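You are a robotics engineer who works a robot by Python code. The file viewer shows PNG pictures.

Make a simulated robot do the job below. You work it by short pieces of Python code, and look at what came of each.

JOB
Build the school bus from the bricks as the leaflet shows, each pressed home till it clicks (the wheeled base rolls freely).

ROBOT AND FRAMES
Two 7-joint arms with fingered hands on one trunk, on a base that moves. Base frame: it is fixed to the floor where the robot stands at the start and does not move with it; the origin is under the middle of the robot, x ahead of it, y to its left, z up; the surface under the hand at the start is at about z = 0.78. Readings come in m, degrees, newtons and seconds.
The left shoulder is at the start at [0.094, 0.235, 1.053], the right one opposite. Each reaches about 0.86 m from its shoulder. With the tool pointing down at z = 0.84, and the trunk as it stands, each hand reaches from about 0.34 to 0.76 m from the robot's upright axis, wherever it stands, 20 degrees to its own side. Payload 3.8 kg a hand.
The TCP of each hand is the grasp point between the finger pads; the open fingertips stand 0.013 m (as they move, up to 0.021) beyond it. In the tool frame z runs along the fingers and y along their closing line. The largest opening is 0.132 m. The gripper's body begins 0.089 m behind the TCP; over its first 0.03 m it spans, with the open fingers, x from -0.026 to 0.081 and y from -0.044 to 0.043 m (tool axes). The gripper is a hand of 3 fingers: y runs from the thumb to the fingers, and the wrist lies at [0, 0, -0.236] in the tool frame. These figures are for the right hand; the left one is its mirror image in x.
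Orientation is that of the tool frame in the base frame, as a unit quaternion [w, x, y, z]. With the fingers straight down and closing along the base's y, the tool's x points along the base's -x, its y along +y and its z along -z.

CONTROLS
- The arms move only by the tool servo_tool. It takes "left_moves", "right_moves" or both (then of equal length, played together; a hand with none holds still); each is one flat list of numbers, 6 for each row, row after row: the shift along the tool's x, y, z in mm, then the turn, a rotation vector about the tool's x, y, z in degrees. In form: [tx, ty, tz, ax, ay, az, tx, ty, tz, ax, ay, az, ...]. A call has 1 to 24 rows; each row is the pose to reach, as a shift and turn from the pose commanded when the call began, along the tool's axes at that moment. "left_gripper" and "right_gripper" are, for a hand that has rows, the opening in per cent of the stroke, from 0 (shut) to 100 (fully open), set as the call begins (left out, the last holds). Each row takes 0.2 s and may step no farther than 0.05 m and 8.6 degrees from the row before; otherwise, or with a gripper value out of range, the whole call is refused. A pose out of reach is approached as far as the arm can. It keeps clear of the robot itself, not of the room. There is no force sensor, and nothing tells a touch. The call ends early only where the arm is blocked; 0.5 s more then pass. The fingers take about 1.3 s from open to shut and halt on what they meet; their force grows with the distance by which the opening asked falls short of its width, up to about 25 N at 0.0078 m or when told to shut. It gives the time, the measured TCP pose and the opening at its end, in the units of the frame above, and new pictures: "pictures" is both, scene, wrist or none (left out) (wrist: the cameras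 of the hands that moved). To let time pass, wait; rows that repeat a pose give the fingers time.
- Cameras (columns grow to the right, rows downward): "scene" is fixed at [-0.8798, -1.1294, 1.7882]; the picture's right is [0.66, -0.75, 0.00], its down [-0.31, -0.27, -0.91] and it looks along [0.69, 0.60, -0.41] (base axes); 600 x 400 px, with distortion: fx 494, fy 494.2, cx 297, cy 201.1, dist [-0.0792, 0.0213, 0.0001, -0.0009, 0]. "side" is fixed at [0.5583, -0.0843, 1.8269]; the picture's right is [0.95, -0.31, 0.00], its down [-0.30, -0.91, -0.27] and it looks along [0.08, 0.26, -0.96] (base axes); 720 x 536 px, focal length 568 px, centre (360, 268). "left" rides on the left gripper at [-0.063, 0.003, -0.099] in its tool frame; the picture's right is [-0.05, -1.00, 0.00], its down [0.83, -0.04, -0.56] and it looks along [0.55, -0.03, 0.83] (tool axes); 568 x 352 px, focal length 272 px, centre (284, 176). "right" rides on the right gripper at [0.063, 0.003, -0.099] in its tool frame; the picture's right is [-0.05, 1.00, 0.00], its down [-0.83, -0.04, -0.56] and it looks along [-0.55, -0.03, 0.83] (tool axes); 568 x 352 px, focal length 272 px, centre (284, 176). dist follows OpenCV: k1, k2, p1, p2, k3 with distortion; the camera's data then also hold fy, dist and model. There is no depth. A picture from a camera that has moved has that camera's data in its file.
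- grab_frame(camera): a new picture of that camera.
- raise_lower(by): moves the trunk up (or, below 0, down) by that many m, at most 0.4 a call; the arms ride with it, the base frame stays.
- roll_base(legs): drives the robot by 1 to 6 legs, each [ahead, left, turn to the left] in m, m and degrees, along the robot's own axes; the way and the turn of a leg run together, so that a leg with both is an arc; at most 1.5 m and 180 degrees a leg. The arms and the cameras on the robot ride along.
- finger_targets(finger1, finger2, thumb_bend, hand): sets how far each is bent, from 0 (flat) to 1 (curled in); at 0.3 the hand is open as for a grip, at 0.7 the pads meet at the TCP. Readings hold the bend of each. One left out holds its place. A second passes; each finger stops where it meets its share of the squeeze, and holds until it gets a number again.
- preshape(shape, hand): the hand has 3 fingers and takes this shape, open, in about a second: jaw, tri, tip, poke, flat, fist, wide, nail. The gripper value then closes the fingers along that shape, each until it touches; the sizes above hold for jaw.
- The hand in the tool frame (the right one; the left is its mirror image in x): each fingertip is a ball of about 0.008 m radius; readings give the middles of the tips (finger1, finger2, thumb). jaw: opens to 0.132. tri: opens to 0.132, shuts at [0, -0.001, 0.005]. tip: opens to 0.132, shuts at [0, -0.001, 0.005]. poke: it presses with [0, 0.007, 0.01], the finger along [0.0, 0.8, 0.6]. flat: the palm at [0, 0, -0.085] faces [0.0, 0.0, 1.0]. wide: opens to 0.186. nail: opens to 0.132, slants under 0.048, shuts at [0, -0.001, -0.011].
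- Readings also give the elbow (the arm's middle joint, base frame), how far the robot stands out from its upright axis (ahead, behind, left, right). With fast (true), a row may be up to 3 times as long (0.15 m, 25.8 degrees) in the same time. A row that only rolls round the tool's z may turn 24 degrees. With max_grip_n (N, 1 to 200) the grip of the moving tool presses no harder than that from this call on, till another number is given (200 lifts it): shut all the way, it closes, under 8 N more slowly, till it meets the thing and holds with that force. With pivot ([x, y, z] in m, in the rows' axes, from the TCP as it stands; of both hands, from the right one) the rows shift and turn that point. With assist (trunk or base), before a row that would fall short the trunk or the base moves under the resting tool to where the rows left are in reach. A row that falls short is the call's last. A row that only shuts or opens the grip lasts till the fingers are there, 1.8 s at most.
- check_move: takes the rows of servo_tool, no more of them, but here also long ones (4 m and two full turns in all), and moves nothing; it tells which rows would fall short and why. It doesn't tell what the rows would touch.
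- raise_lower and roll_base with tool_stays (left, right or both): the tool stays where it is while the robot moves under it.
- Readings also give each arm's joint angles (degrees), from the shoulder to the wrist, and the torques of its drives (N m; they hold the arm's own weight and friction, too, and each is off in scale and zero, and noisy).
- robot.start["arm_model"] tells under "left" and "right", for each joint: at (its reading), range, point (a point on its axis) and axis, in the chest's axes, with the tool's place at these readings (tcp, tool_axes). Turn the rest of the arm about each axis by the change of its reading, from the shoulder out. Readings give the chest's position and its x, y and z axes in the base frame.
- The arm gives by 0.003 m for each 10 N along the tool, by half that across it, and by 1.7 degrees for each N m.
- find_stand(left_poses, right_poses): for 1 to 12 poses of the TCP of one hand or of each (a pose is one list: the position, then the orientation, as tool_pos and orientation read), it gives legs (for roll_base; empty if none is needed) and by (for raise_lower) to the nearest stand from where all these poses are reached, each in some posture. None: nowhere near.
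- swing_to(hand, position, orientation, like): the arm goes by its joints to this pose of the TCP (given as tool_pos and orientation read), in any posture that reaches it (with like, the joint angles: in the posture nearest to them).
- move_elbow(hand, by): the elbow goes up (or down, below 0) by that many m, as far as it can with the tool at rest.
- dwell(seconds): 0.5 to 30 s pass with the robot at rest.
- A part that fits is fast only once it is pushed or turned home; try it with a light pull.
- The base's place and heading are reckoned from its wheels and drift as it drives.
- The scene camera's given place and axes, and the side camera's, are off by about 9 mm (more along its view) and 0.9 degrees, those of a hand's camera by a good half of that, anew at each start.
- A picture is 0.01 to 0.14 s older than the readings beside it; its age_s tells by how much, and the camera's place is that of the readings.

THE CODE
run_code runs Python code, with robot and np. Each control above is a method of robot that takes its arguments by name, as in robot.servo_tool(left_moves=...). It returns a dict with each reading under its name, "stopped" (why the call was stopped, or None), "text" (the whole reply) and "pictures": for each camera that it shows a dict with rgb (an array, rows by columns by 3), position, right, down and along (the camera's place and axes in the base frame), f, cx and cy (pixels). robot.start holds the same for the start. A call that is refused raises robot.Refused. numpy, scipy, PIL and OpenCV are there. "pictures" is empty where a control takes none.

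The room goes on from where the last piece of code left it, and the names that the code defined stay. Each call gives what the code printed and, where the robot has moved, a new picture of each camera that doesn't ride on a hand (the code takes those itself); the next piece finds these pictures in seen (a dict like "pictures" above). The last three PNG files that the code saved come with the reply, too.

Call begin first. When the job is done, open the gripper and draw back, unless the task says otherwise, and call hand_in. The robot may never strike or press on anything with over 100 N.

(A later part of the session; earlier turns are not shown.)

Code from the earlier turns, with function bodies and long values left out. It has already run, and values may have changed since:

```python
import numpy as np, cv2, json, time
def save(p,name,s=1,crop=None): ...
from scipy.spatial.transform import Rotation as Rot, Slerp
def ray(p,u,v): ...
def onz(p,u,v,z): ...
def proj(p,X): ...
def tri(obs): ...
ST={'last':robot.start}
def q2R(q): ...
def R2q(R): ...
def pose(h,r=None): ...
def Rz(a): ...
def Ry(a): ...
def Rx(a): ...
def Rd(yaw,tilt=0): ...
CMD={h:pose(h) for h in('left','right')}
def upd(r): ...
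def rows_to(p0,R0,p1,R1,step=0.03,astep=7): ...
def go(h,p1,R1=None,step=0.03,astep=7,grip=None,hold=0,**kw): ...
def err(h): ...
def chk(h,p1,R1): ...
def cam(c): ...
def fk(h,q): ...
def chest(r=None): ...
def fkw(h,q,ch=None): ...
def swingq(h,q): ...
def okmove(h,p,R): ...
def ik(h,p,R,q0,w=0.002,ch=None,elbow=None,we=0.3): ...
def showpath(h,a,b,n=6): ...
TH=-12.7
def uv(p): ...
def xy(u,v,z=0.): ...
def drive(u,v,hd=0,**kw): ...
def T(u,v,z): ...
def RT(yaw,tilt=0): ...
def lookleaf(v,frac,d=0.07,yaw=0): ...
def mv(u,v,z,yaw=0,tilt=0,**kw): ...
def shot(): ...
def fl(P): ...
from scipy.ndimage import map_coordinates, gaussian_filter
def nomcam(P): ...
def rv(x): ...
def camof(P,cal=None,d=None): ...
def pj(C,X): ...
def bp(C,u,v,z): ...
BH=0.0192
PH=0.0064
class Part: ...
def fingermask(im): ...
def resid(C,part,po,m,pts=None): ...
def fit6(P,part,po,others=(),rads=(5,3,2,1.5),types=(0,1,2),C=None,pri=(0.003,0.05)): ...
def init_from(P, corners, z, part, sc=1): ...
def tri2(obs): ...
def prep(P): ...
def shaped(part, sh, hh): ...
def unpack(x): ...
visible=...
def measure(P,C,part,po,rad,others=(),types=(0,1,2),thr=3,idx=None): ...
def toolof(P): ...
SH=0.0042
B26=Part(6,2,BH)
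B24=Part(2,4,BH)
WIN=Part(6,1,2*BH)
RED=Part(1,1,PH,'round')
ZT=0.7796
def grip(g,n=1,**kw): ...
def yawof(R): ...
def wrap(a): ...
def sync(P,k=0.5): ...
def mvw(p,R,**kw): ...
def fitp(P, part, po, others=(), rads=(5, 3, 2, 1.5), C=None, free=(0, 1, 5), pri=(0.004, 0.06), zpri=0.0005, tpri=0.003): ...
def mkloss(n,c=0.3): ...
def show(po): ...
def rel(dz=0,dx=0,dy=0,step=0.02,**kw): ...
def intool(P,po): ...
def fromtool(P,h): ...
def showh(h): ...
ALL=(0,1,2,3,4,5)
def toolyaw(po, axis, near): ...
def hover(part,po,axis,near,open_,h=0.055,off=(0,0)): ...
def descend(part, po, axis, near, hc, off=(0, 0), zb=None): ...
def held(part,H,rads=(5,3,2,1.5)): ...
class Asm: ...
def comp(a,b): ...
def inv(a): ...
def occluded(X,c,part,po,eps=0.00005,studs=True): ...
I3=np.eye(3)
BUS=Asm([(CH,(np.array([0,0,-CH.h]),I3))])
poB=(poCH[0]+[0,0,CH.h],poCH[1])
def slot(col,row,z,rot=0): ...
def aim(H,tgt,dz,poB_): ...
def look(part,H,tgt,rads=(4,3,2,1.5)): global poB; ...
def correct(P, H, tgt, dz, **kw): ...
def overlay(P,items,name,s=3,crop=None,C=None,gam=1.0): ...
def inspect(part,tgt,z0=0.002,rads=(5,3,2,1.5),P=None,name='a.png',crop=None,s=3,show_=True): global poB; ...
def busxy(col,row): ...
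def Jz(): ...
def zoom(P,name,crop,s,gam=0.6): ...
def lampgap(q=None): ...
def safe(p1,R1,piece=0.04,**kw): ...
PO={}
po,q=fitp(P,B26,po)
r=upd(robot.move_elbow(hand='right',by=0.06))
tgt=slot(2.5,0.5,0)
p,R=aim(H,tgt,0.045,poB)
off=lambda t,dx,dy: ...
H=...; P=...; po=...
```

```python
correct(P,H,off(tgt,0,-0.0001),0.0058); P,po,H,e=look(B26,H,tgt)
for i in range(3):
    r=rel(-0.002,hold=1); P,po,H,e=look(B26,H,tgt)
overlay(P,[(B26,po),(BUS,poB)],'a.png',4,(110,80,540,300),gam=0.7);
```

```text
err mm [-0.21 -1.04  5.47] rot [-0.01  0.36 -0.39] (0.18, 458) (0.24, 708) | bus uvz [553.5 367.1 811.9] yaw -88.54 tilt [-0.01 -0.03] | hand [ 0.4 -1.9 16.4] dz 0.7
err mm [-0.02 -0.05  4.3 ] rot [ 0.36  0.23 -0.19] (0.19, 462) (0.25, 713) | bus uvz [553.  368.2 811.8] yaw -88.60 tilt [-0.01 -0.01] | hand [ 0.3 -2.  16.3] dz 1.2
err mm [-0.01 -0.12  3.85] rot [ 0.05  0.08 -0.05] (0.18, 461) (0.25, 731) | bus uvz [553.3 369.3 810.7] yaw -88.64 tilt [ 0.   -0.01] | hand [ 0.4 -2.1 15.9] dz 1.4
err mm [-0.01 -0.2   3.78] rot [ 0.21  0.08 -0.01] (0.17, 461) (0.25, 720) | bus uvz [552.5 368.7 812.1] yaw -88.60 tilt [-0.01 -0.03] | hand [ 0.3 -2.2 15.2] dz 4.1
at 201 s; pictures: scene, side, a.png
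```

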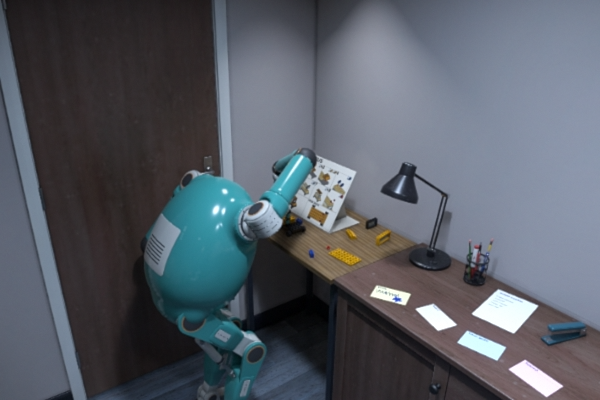

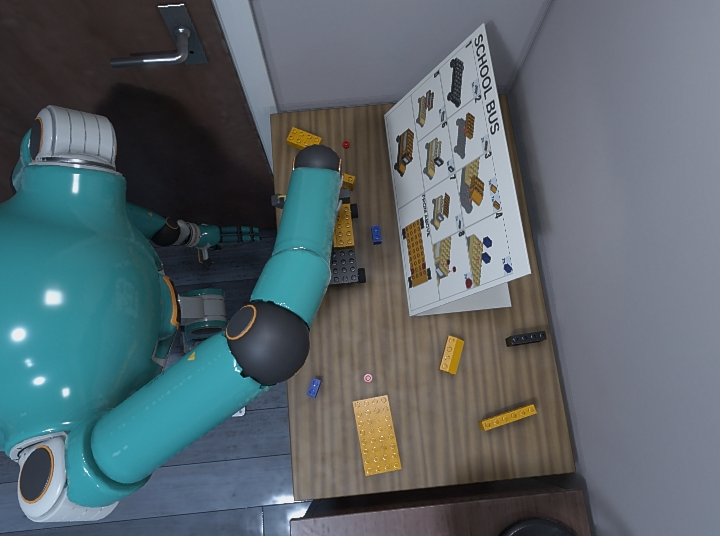

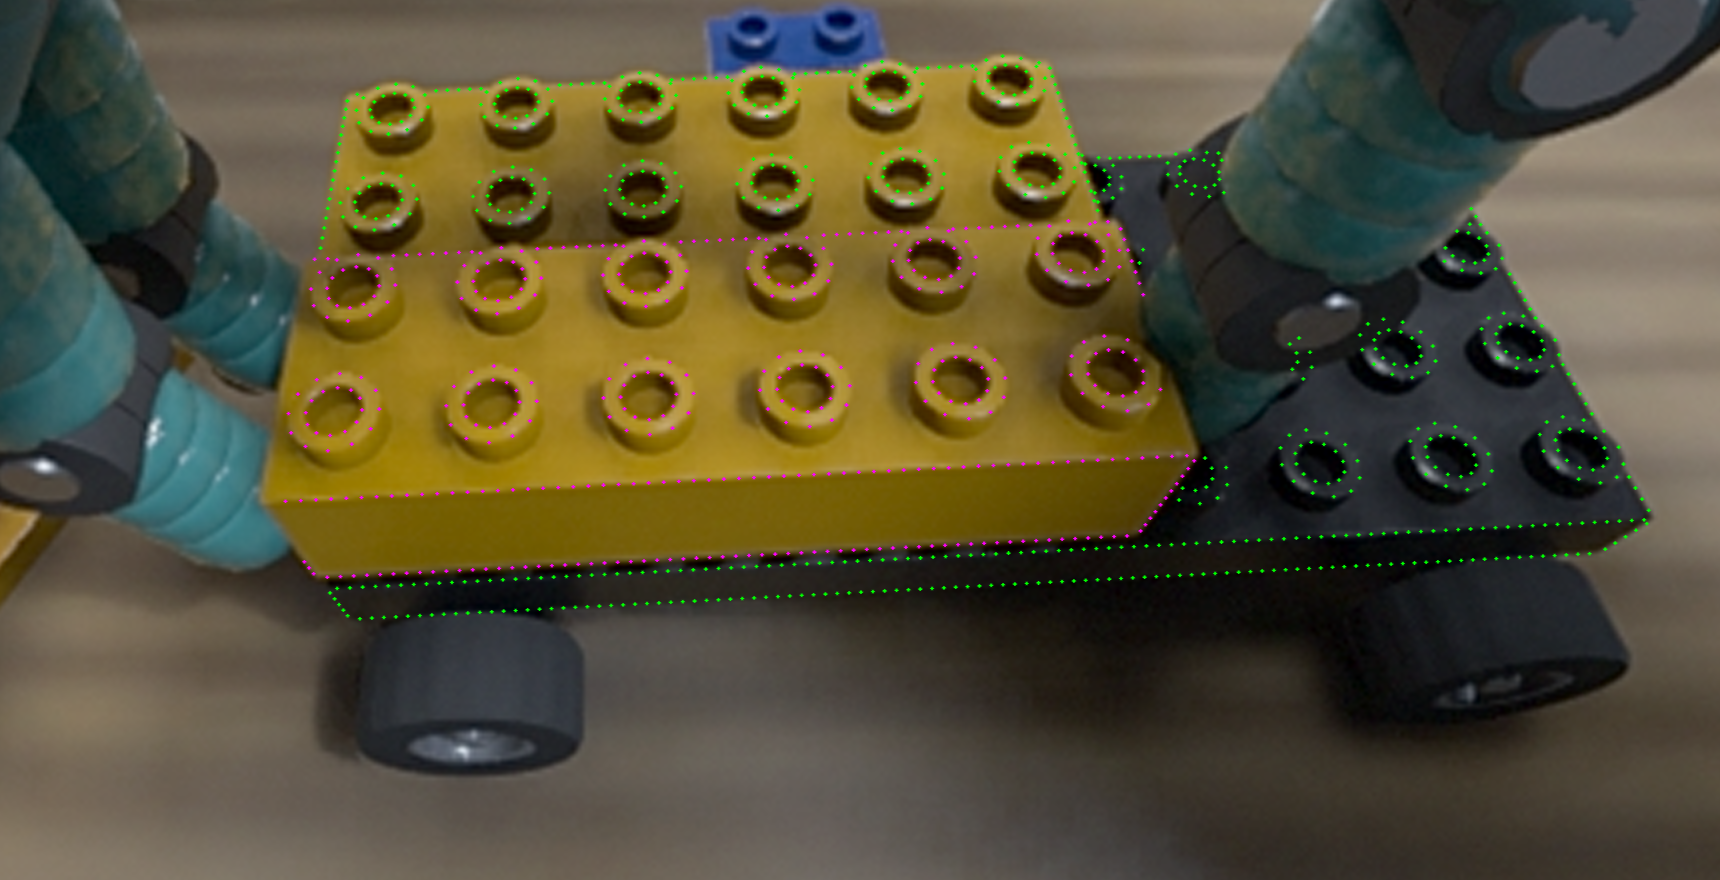

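```python
def release(open_,back=0.003,up=0.035):
    rel(back,hold=1); grip(open_,2); rel(up,step=0.012,hold=1)
def press(part,tgt,col,row,yawrel,dmax,z0=0.0037,done=0.0009,ztop=None,extra=0.003,first=0.006,stepz=0.003,shut=True,name='a.png'):
    # yawrel: tool yaw relative to the bus heading
    ztop=(tgt[0][2]+part.h) if ztop is None else ztop
    zc=0.8114+ztop+z0+SH+0.0125
    c=busxy(col,row); R=Rd(yawof(poB[1])+yawrel)
    mvw([c[0],c[1],max(CMD['right'][0][2],zc+0.016)],R,step=0.03)
    if shut: grip(0,2,max_grip_n=8)
    mvw([c[0],c[1],zc+0.005],R,step=0.015,hold=2); P,po,e=inspect(part,tgt,z0,name=None); sync(P,0.7); z0=e[0][2]
    c=busxy(col,row); mvw([c[0],c[1],zc+0.001],R,hold=1)
    rel(-first,step=0.002)
    for i in range(12):
        r=rel(-stepz,step=0.002,hold=2); P,po,e=inspect(part,tgt,z0,rads=(7,5,3,2,1.5),name=name); z0=e[0][2]
        d=toolof(P)[0][2]-CMD['right'][0][2]
        if d>dmax-stepz/2: break
        if z0<done:
            r=rel(-min(extra,dmax-d),step=0.002,hold=2); P,po,e=inspect(part,tgt,z0,name=name); d=toolof(P)[0][2]-CMD['right'][0][2]; break
    rel(d+0.004,step=0.005); rel(0.02,hold=1)
    return inspect(part,tgt,max(0,e[0][2]),name=name)
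release(84)
P,po,e=inspect(B26,tgt,0.0037,name=None)
P,po,e=press(B26,tgt,2.5,0.5,180,0.019)
```

```text
seat mm [ 0.07 -0.14  3.72] rot [-0.03 -0.15 -0.06] (0.18, 525) (0.21, 782) | bus uvz [552.7 367.5 811.5] yaw -88.59 tilt [-0.01 -0.02] dz -0.8
seat mm [-0.28 -0.18  3.43] rot [ 0.06  0.59 -0.21] (0.24, 276) (0.26, 412) | bus uvz [553.9 368.4 812.1] yaw -88.55 tilt [-0.03 -0.03] dz 1.6
seat mm [-0.32 -0.35  2.78] rot [-1.75  0.41 -0.05] (0.22, 273) (0.27, 341) | bus uvz [552.8 369.2 811.3] yaw -88.54 tilt [-0.01 -0.02] dz 6.8
seat mm [-0.33 -0.2   2.66] rot [-1.5   0.44 -0.05] (0.23, 264) (0.26, 392) | bus uvz [554.1 369.8 810.9] yaw -88.57 tilt [ 0.   -0.01] dz 8.8
seat mm [-0.28 -0.18  1.4 ] rot [-1.53  0.77 -0.09] (0.26, 266) (0.28, 364) | bus uvz [552.6 369.2 811.8] yaw -88.57 tilt [-0.01 -0.02] dz 11.2
seat mm [-0.23 -0.43  1.67] rot [-1.9   0.82 -0.06] (0.23, 267) (0.28, 347) | bus uvz [552.7 369.7 811.5] yaw -88.53 tilt [-0.01 -0.03] dz 14.2
seat mm [0.01 0.26 0.43] rot [-0.17  0.06 -0.14] (0.34, 258) (0.29, 347) | bus uvz [552.6 370.4 811.8] yaw -88.55 tilt [-0.01 -0.01] dz 15.4
seat mm [-0.17 -0.38 -0.09] rot [-0.48  0.32  0.02] (0.2, 250) (0.29, 353) | bus uvz [552.4 370.5 811.8] yaw -88.42 tilt [-0.01 -0.01] dz 17.9
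seat mm [ 3.04 -0.37  2.23] rot [-1.46 -2.31 -0.35] (0.26, 176) (0.27, 282) | bus uvz [553.7 370.3 811.1] yaw -88.35 tilt [-0. -0.] dz -2.1
at 223 s; pictures: scene, side, a.png
```

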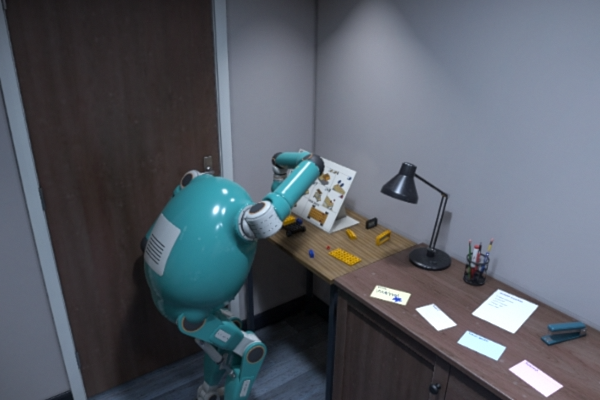

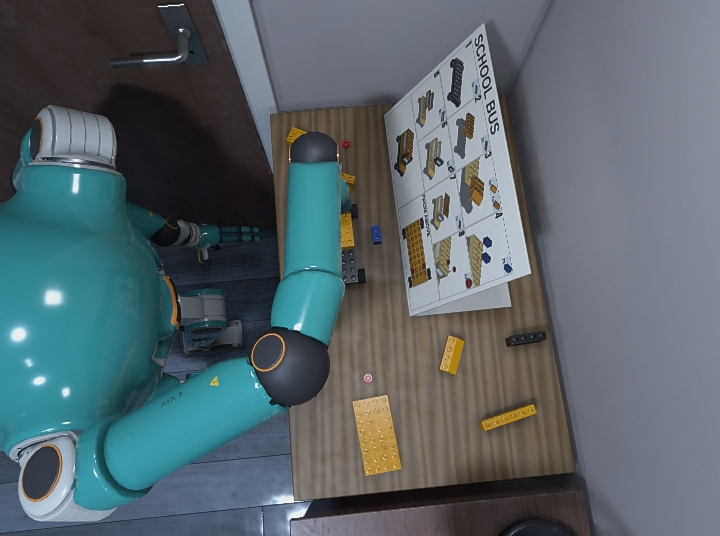

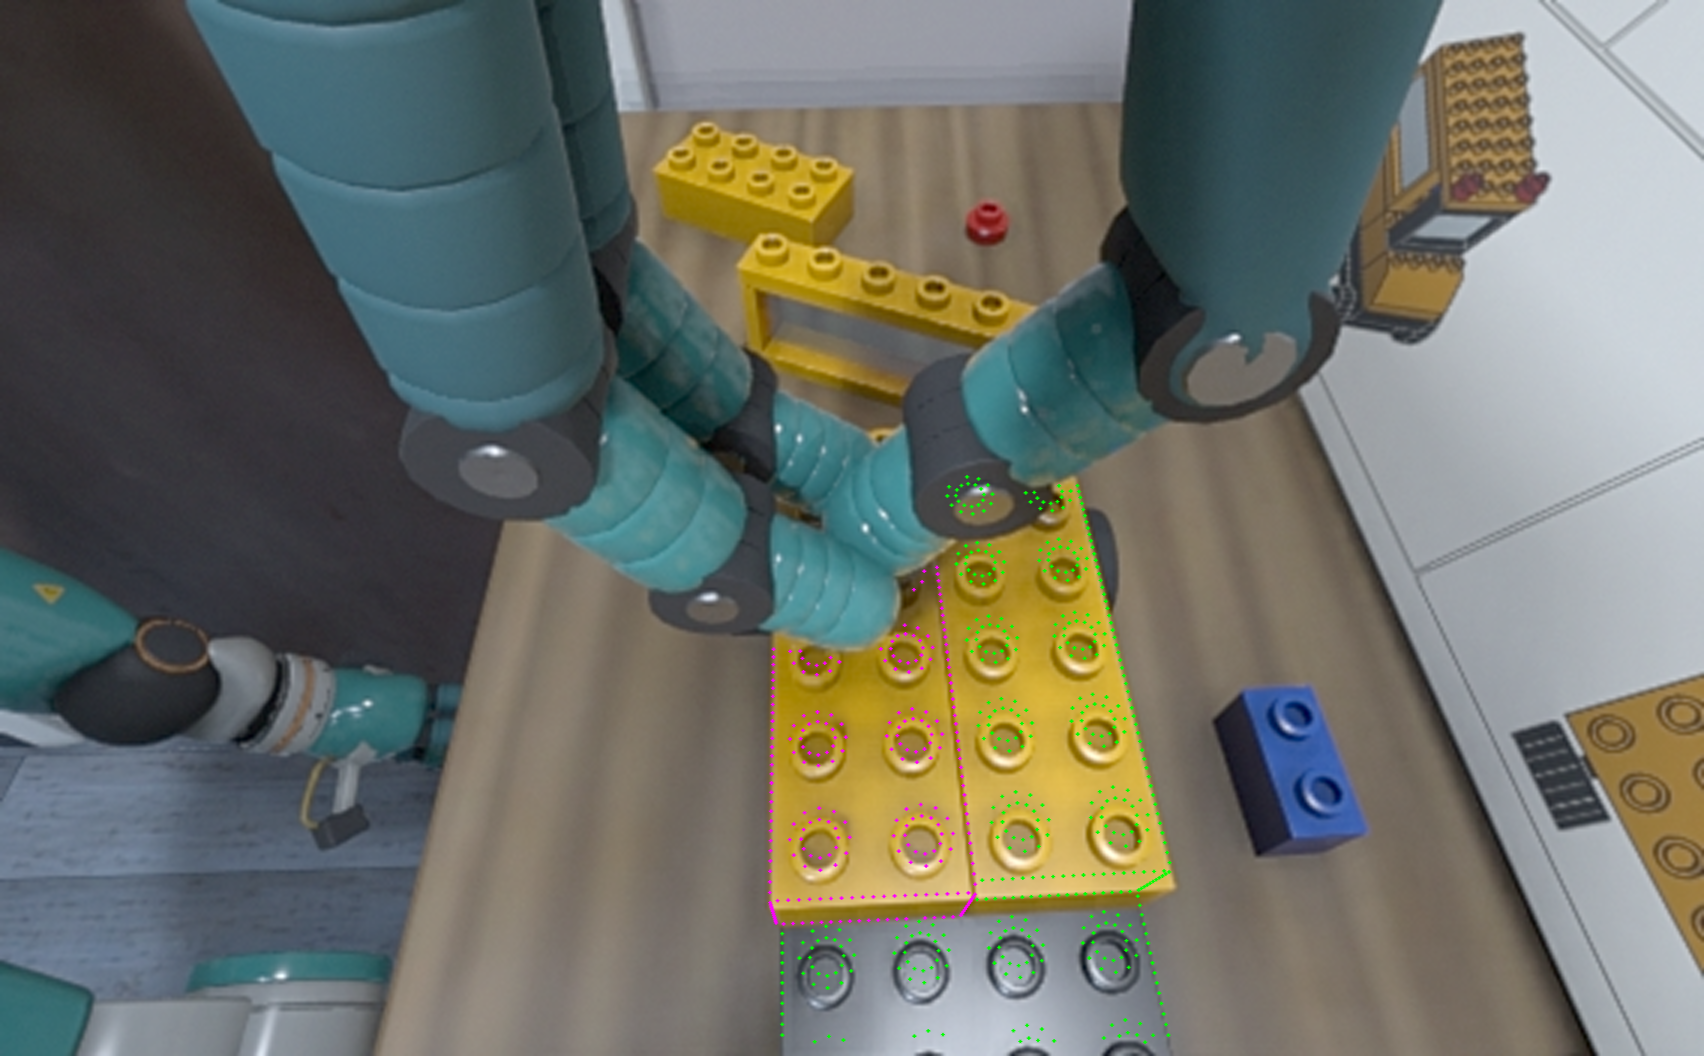

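```python
def score(P,C,part,po,idx):
    X=part.pts[idx]@po[1].T+po[0]; q=pj(C,X); t=pj(C,X+1e-4*part.tan[idx]@po[1].T)-q
    t/=np.linalg.norm(t,axis=1)[:,None]+1e-12; n=np.stack([-t[:,1],t[:,0]],1)
    ty=part.typ[idx]; tl=part.tan[idx]; outw=pj(C,X+1e-4*np.stack([tl[:,1],-tl[:,0],0*ty],1)@po[1].T)-q
    n=np.where(((ty>0)&(np.sum(n*outw,1)<0))[:,None],-n,n)
    sm=lambda G:np.stack([map_coordinates(P['sm'][...,c],[G[:,1],G[:,0]],order=1,mode='nearest') for c in range(3)],-1)
    d=sm(q+n*1.2)-sm(q-n*1.2); g=np.minimum(np.linalg.norm(d,axis=1),50); sg=np.sign(d.sum(1))
    return np.mean(np.where(ty==0,g,np.where(ty==1,-sg*g*0.5,sg*g)))
def coarse(P,part,po,others=(),rx=0.007,ry=0.002,ra=0,st=0.0007):
    prep(P); C=camof(P); idx=visible(P,C,part,po,others); best=None
    for a in (np.arange(-ra,ra+.01,1.5) if ra else [0]):
      for dx in np.arange(-rx,rx+1e-6,st):
        for dy in np.arange(-ry,ry+1e-6,st):
            c=(po[0]+po[1]@[dx,dy,0],Rz(a)@po[1]); s=score(P,C,part,c,idx)
            if best is None or s>best[0]: best=(s,c)
    return best[1]
def inspect(part,tgt,z0=0.002,rads=(3,2,1.5),P=None,name='a.png',crop=None,s=3,rx=0.007,ry=0.0021,ra=0):
    global poB
    P=P or shot()
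    b0=(np.r_[poB[0][:2],0.8114],Rz(yawof(poB[1])))
    g=lambda b:comp(b,(tgt[0]+[0,0,z0],tgt[1]))
    b0=coarse(P,BUS,b0,[(part,g(b0))],rx,ry,ra)
    poB,q2=fitp(P,BUS,b0,others=[(part,g(b0))],rads=(3,2,1.5),zpri=0.0004,tpri=0.001)
    po,q1=fitp(P,part,g(poB),others=[(BUS,poB)],free=ALL,rads=rads)
    e=comp(inv(comp(poB,(tgt[0],I3))),(po[0],po[1]@tgt[1].T))
    print('seat mm',(e[0]*1000).round(2),'rot',Rot.from_matrix(e[1]).as_rotvec(degrees=True).round(2),q1,q2,'| bus',show(poB),'dz %.1f'%((toolof(P)[0][2]-CMD['right'][0][2])*1000))
    if name: overlay(P,[(part,po),(BUS,poB)],name,s,crop,gam=0.7)
    return P,po,e
P,po,e=inspect(B26,tgt,0.0002,P=P,name=None)
rel(0.02); grip(100,1); b=uv(poB[0])
mv(b[0]+0.0,b[1]+0.02,0.885,0,0)
mv(b[0]+0.025,b[1]+0.015,0.865,0,35,hold=2)
P,po,e=inspect(B26,tgt,0.0002,name='b.png',crop=(100,170,540,352),s=4)
```

```text
seat mm [-0.44 -0.28  0.07] rot [-0.32  0.85 -0.07] (0.21, 245) (0.26, 388) | bus uvz [553.6 367.5 811.3] yaw -88.35 tilt [-0.01 -0.01] dz -2.1
seat mm [ 0.   -0.31  0.4 ] rot [-0.2  -0.01  0.15] (0.24, 358) (0.3, 695) | bus uvz [552.9 368.  812.1] yaw -88.67 tilt [ 0.02 -0.02] dz 0.6
at 230 s; pictures: scene, side, b.png
```

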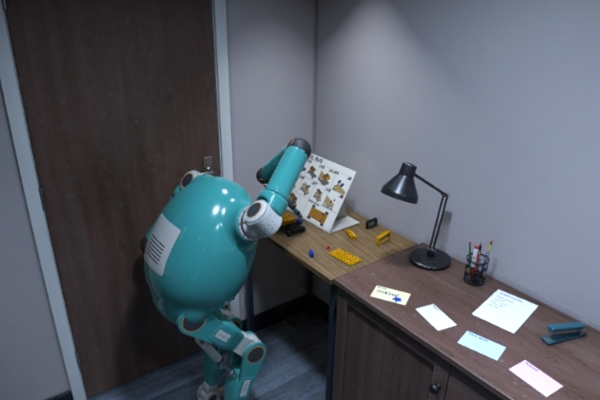

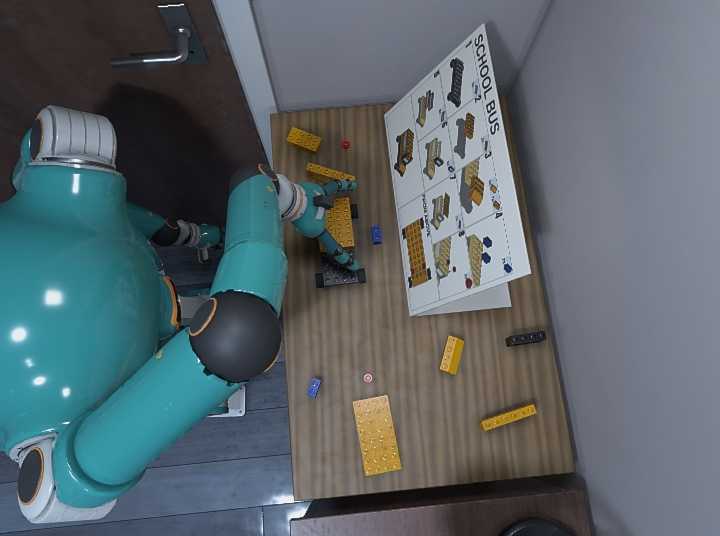

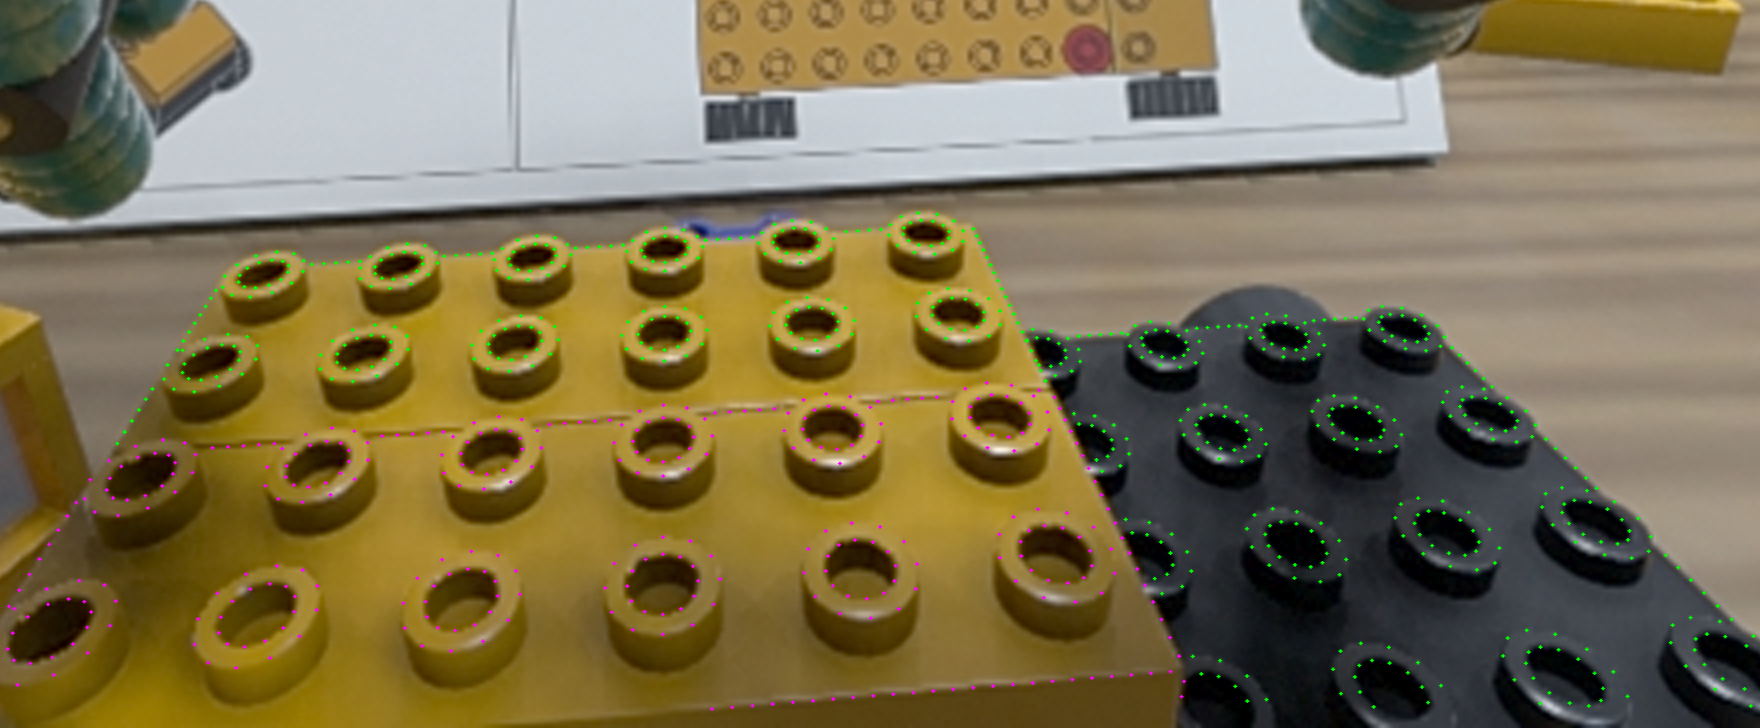

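```python
BUS.add(B26,tgt)
mv(0.55,0.25,0.93,0,0)
r=drive(0.1135,0.232,28)
print(uv(r['right_tool_pos']),uv(r['left_tool_pos']),uv(r['left_elbow']),r['right_joint angles'])
```

```text
base [0.1604, 0.2023, 15.0] [0.112  0.2326 0.    ] [0.48, 0.28, 0.37, 0.337]
[0.495  0.4442 0.9307] [0.1152 0.5765 0.3515] [-0.1511  0.4444  0.7948] [146.4, 44.9, -96.8, 102.6, 118.4, -76.2, -8.4]
at 233 s; pictures: scene, side
```

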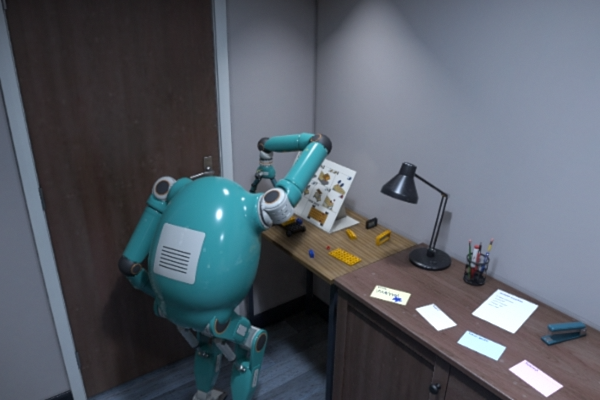

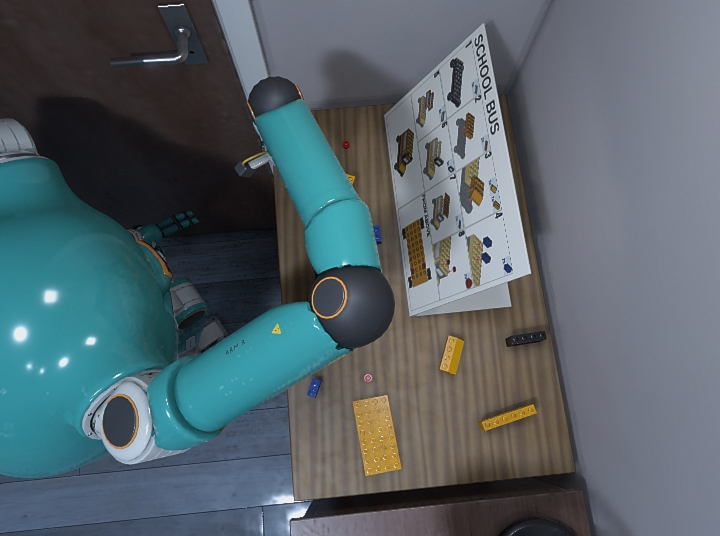

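```python
r=mv(0.52,0.56,0.88,70,0,hold=2); print(r['right_joint angles'],uv(r['right_elbow']))
P=shot(); sync(P,0.8); save(fl(P),'a.png',3)
```

```text
[136.1, 24.4, -92.5, 71.0, 111.8, -81.2, -59.9] [0.5454 0.2644 1.1509]
at 235 s; pictures: scene, side, a.png
```

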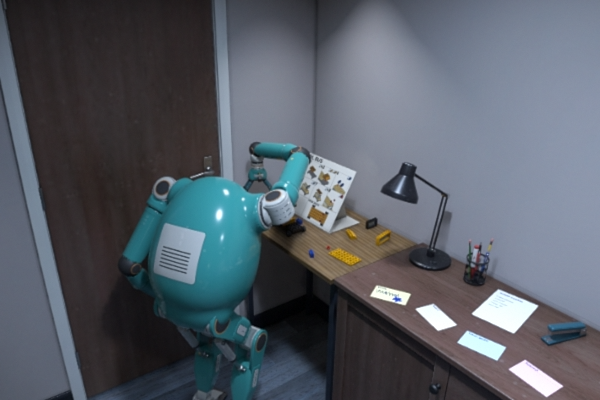

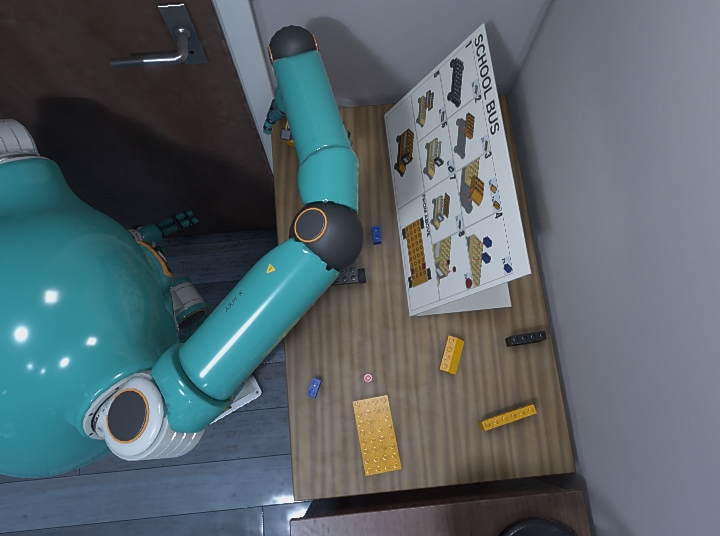

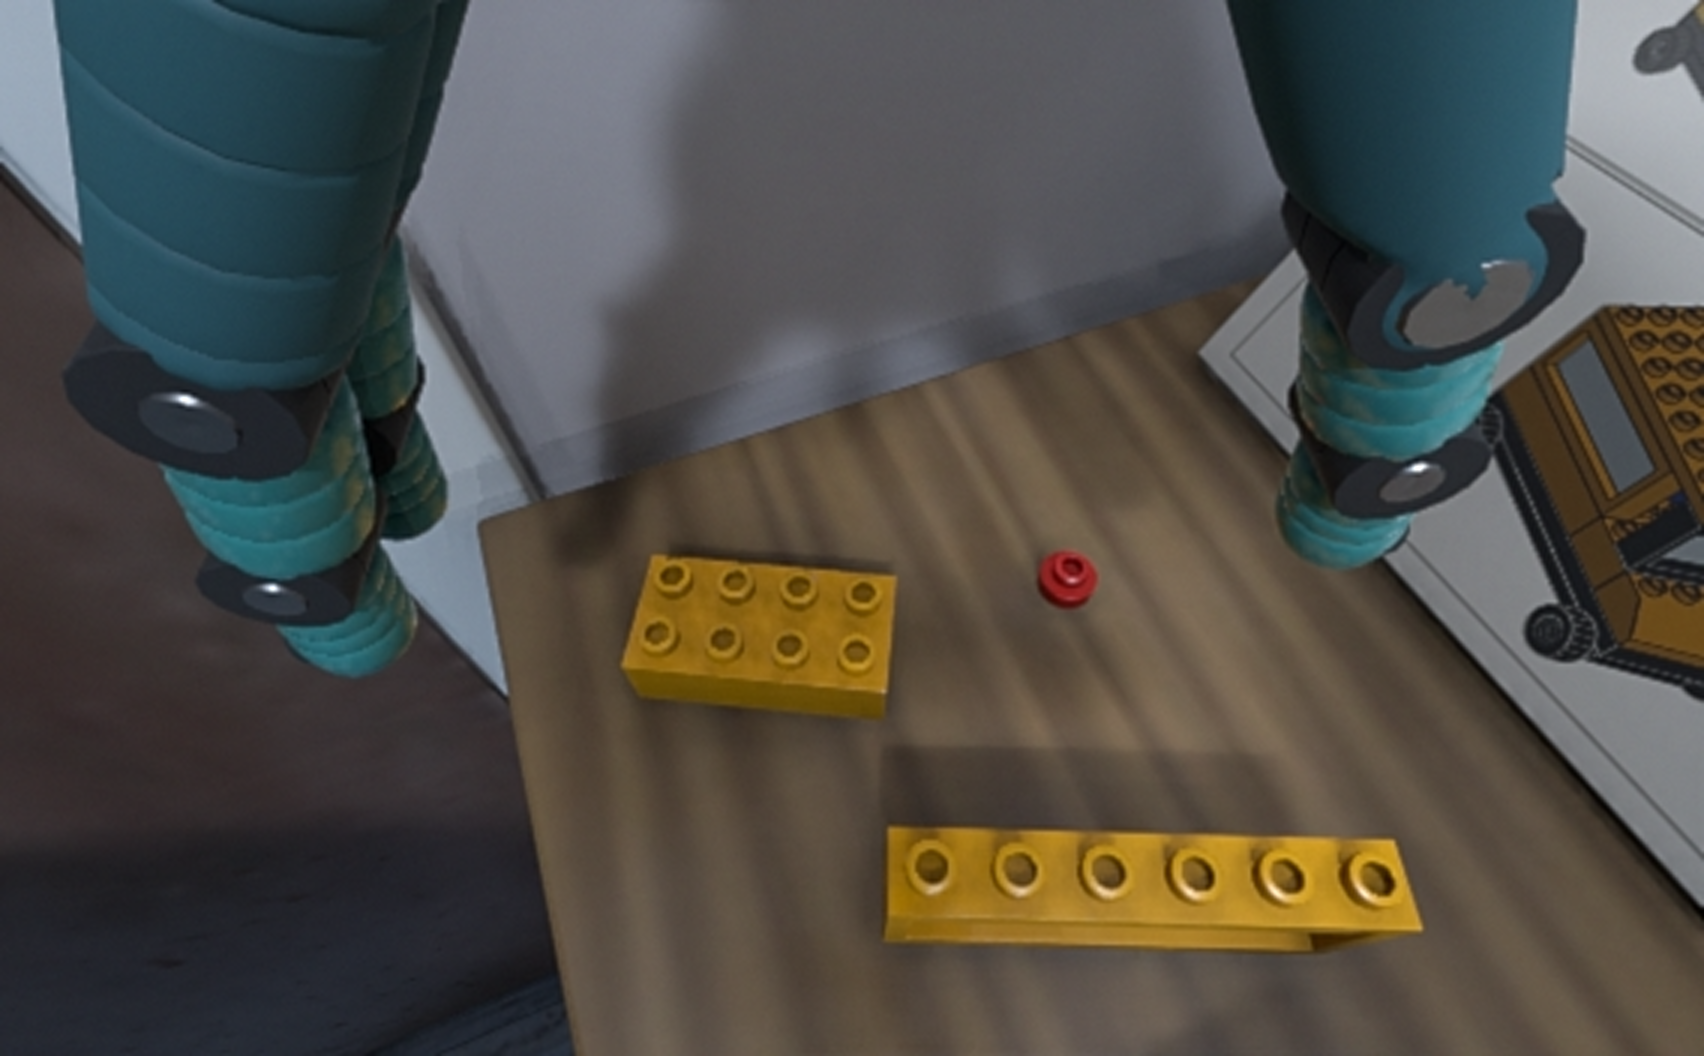

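```python
PO['b24']=fitp(P,B24,init_from(P,[(622,666),(653,555),(897,575),(888,690)],ZT+BH,B24,3))[0]
PO['win1']=fitp(P,WIN,init_from(P,[(889,826),(1394,839),(1422,931),(887,918)],ZT+2*BH,WIN,3))[0]
C=camof(P); PO['red1']=fitp(P,RED,(bp(C,1069/3,575/3,ZT+PH)-[0,0,PH],I3),free=(0,1))[0]
for k in('b24','win1','red1'): print(k,show(PO[k]))
print('table edge',uv(bp(C,480/3,522/3,ZT)),uv(bp(C,1100/3,325/3,ZT)),'leaflet',uv(bp(C,1200/3,355/3,ZT)))
overlay(P,[(B24,PO['b24']),(WIN,PO['win1']),(RED,PO['red1'])],'a.png',5,(190,160,490,330),gam=0.7);
```

```text
b24 uvz [507.9 590.  779.6] yaw 61.70 tilt [-0.05 -0.12]
win1 uvz [555.3 503.1 779.4] yaw -23.80 tilt [-0.37 -0.33]
red1 uvz [590.8 577.7 779.5] yaw 12.70 tilt [-0. -0.]
table edge [0.4425 0.6618 0.7796] [0.6557 0.663  0.7796] leaflet [0.6792 0.6375 0.7796]
at 235 s; pictures: a.png
```

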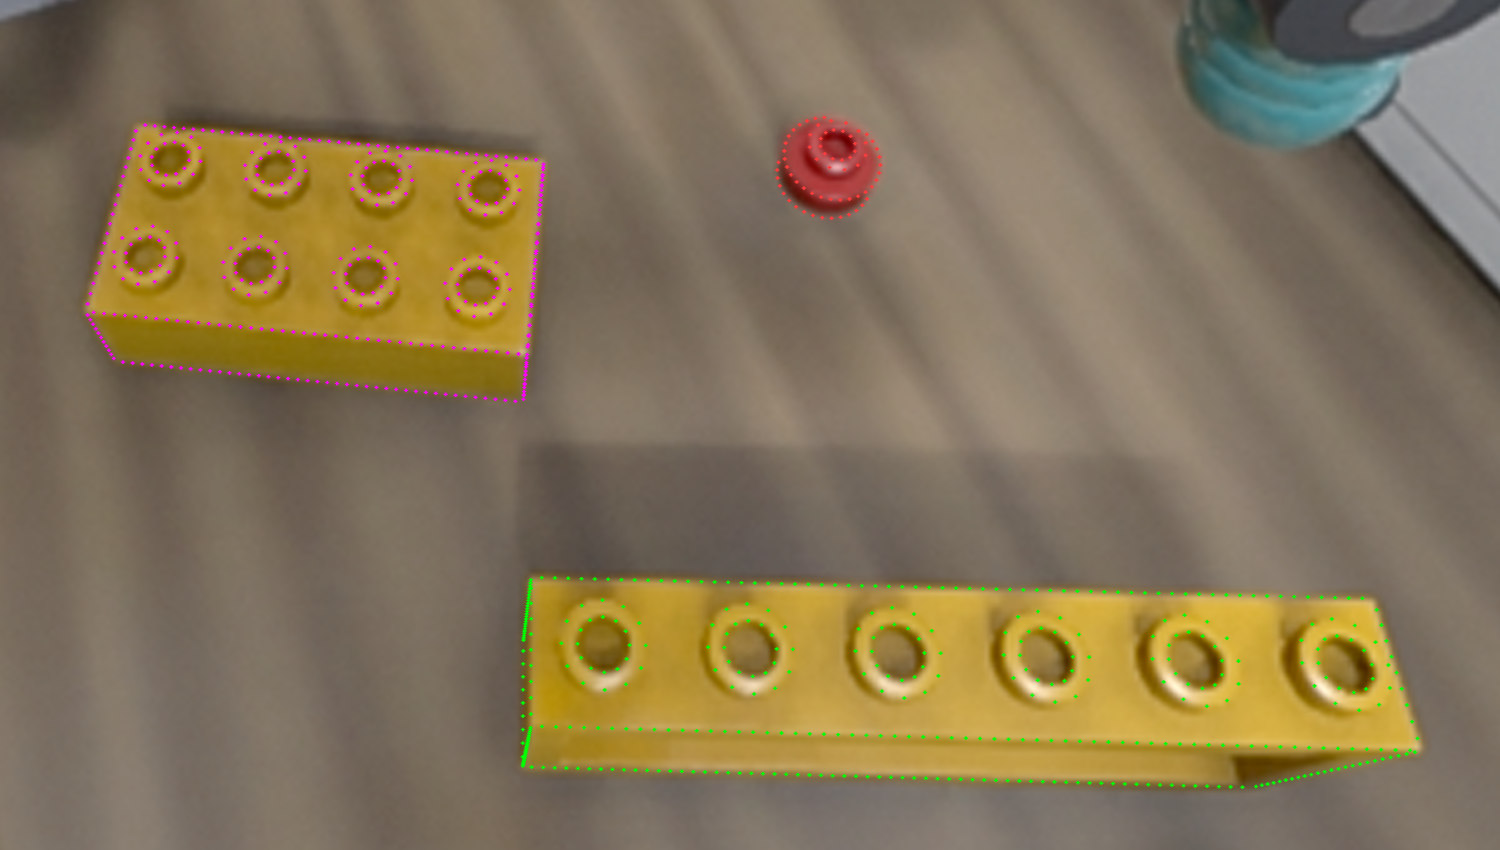

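```python
def pick(part,po,axis,near,open_,hc,force=5,off_=(0,0),hov=0.05,lift=0.004,name='a.png'):
    y=toolyaw(po,axis,near); c=po[0]+po[1]@[off_[0],off_[1],0]
    mvw([c[0],c[1],ZT+hov],Rd(y),grip=open_,step=0.02,hold=2)
    P=shot();sync(P,0.7); po,q=fitp(P,part,po); print('hover',show(po),q,'lamp',lampgap())
    P,po,H=descend(part,po,axis,near,hc,off_)
    d=H[0]+H[1]@[off_[0],off_[1],0]
    if abs(d[0])>0.0009 or abs(d[1])>0.0012:
        p,R=CMD['right']; go('right',p+R@[d[0]*.7,d[1]*.7,0],R,hold=2); P,po,H=held(part,H)
    r=grip(0,2,max_grip_n=force); P,po,H=held(part,H)
    rel(lift,hold=2); P,po,H=held(part,H)
    overlay(P,[(part,po)],name,3,gam=0.7); return P,po,H
P,po,H=pick(B24,PO['b24'],1,60,59,0.0125,hov=0.06)
```

```text
hover uvz [507.9 590.2 779.3] yaw 61.73 tilt [-0.11 -0.26] (0.2, 373) lamp 0.298
down in tool [-0.93  0.09 16.84] up [ 0.25 -0.08] xaxis [-1.      0.0025 -0.0043] (0.22, 354)
t 238.8 w 0.0783 in tool [ 0.13  0.33 17.84] up [ 0.5  -0.18] xaxis [-1.      0.0031 -0.0087] (0.21, 356)
t 240.3 w 0.06 in tool [-0.13 -0.6  17.46] up [ 1.05 -0.65] xaxis [-0.9998  0.0007 -0.0183] (0.22, 322)
t 241.1 w 0.0596 in tool [ 0.26 -0.82 17.3 ] up [-0.07 -0.38] xaxis [-1.     -0.0023  0.0013] (0.19, 319)
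at 241 s; pictures: scene, side, a.png
```

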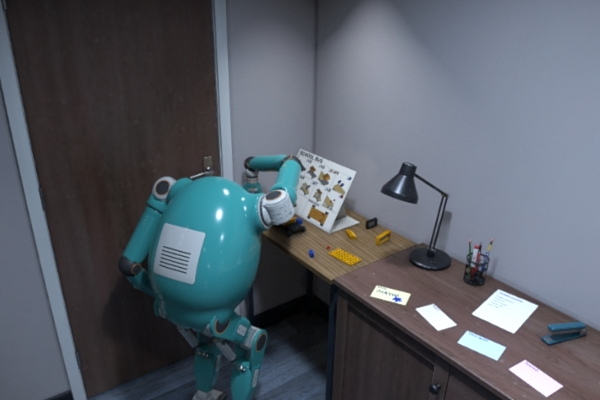

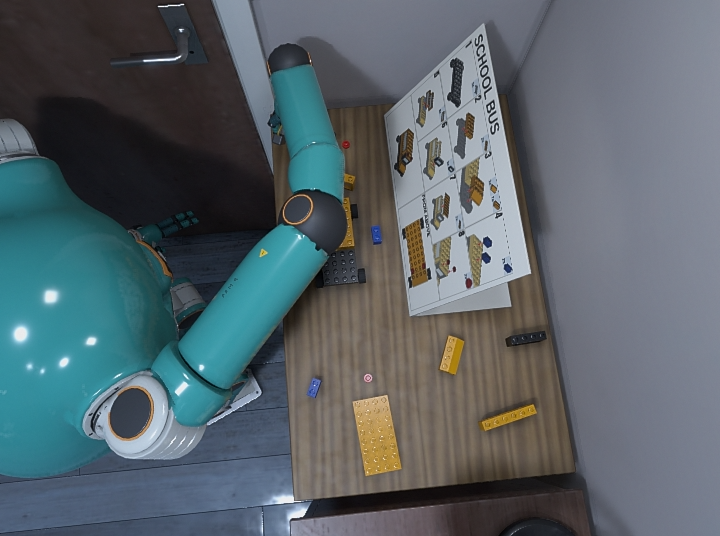

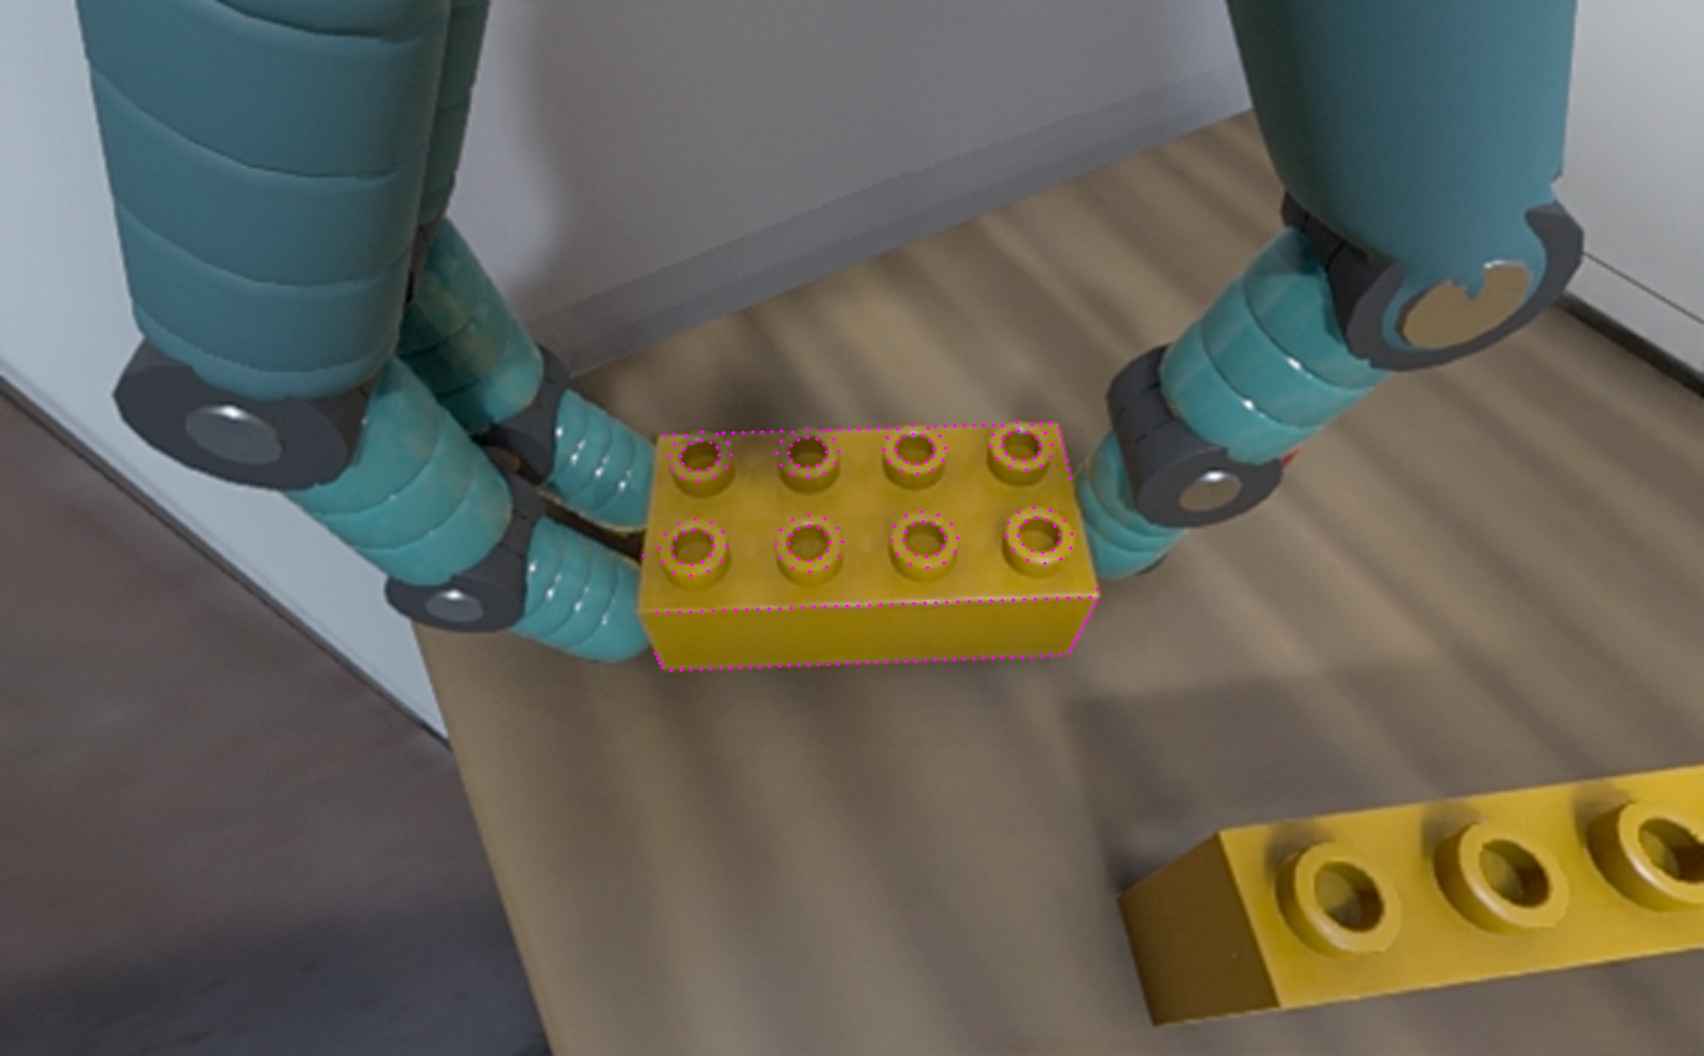

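```python
def look(part,H,tgt,rads=(4,3,2,1.5),rx=0.004,ry=0.0014,ra=0):
    global poB
    P=shot(); h0=fromtool(P,H)
    po,q1=fitp(P,part,h0,others=[(BUS,poB)],free=ALL,rads=rads)
    b0=(np.r_[poB[0][:2],0.8114],Rz(yawof(poB[1])))
    b0=coarse(P,BUS,b0,[(part,po)],rx,ry,ra)
    poB,q2=fitp(P,BUS,b0,others=[(part,po)],rads=(3,2,1.5),zpri=0.0003,tpri=0.0008)
    e=comp(inv(comp(poB,(tgt[0],I3))),(po[0],po[1]@tgt[1].T)); H=intool(P,po)
    print('err mm',(e[0]*1000).round(2),'rot',Rot.from_matrix(e[1]).as_rotvec(degrees=True).round(2),q1,q2,'| bus',show(poB),'| hand',(H[0]*1000).round(1),'dz %.1f'%((toolof(P)[0][2]-CMD['right'][0][2])*1000))
    return P,po,H,e
tgt=slot(6.5,1.5,0,180)
p,R=CMD['right']; go('right',[p[0],p[1],0.885],R,step=0.015)
p,R=aim(H,tgt,0.052,poB); print(uv(p),wrap(yawof(R)-TH+180)); r=mvw(p,R,step=0.025,astep=5,hold=2); print(uv(r['right_elbow']),lampgap())
P,po,H,e=look(B24,H,tgt,rads=(6,4,3,2,1.5),rx=0.007,ry=0.007,ra=1.5); sync(P,0.8)
correct(P,H,off(tgt,0.002,0),0.028); P,po,H,e=look(B24,H,tgt)
overlay(P,[(B24,po),(BUS,poB)],'a.png',3,gam=0.7);
```

```text
[0.5527 0.3363 0.8814] 91.46811529575047
[0.6073 0.0477 1.1741] 0.145
err mm [-3.69 -1.6  53.11] rot [ 0.25 -0.36  0.21] (0.17, 319) (0.25, 900) | bus uvz [554.1 363.6 811.4] yaw -89.07 tilt [ 0.   -0.01] | hand [ 0.3 -0.9 17.3] dz 0.4
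err mm [ 1.51 -0.56 27.37] rot [0.1  0.21 0.16] (0.19, 323) (0.26, 1057) | bus uvz [554.4 363.7 811.3] yaw -89.12 tilt [ 0.   -0.02] | hand [ 0.4 -0.9 17.3] dz -0.7
at 246 s; pictures: scene, side, a.png
```

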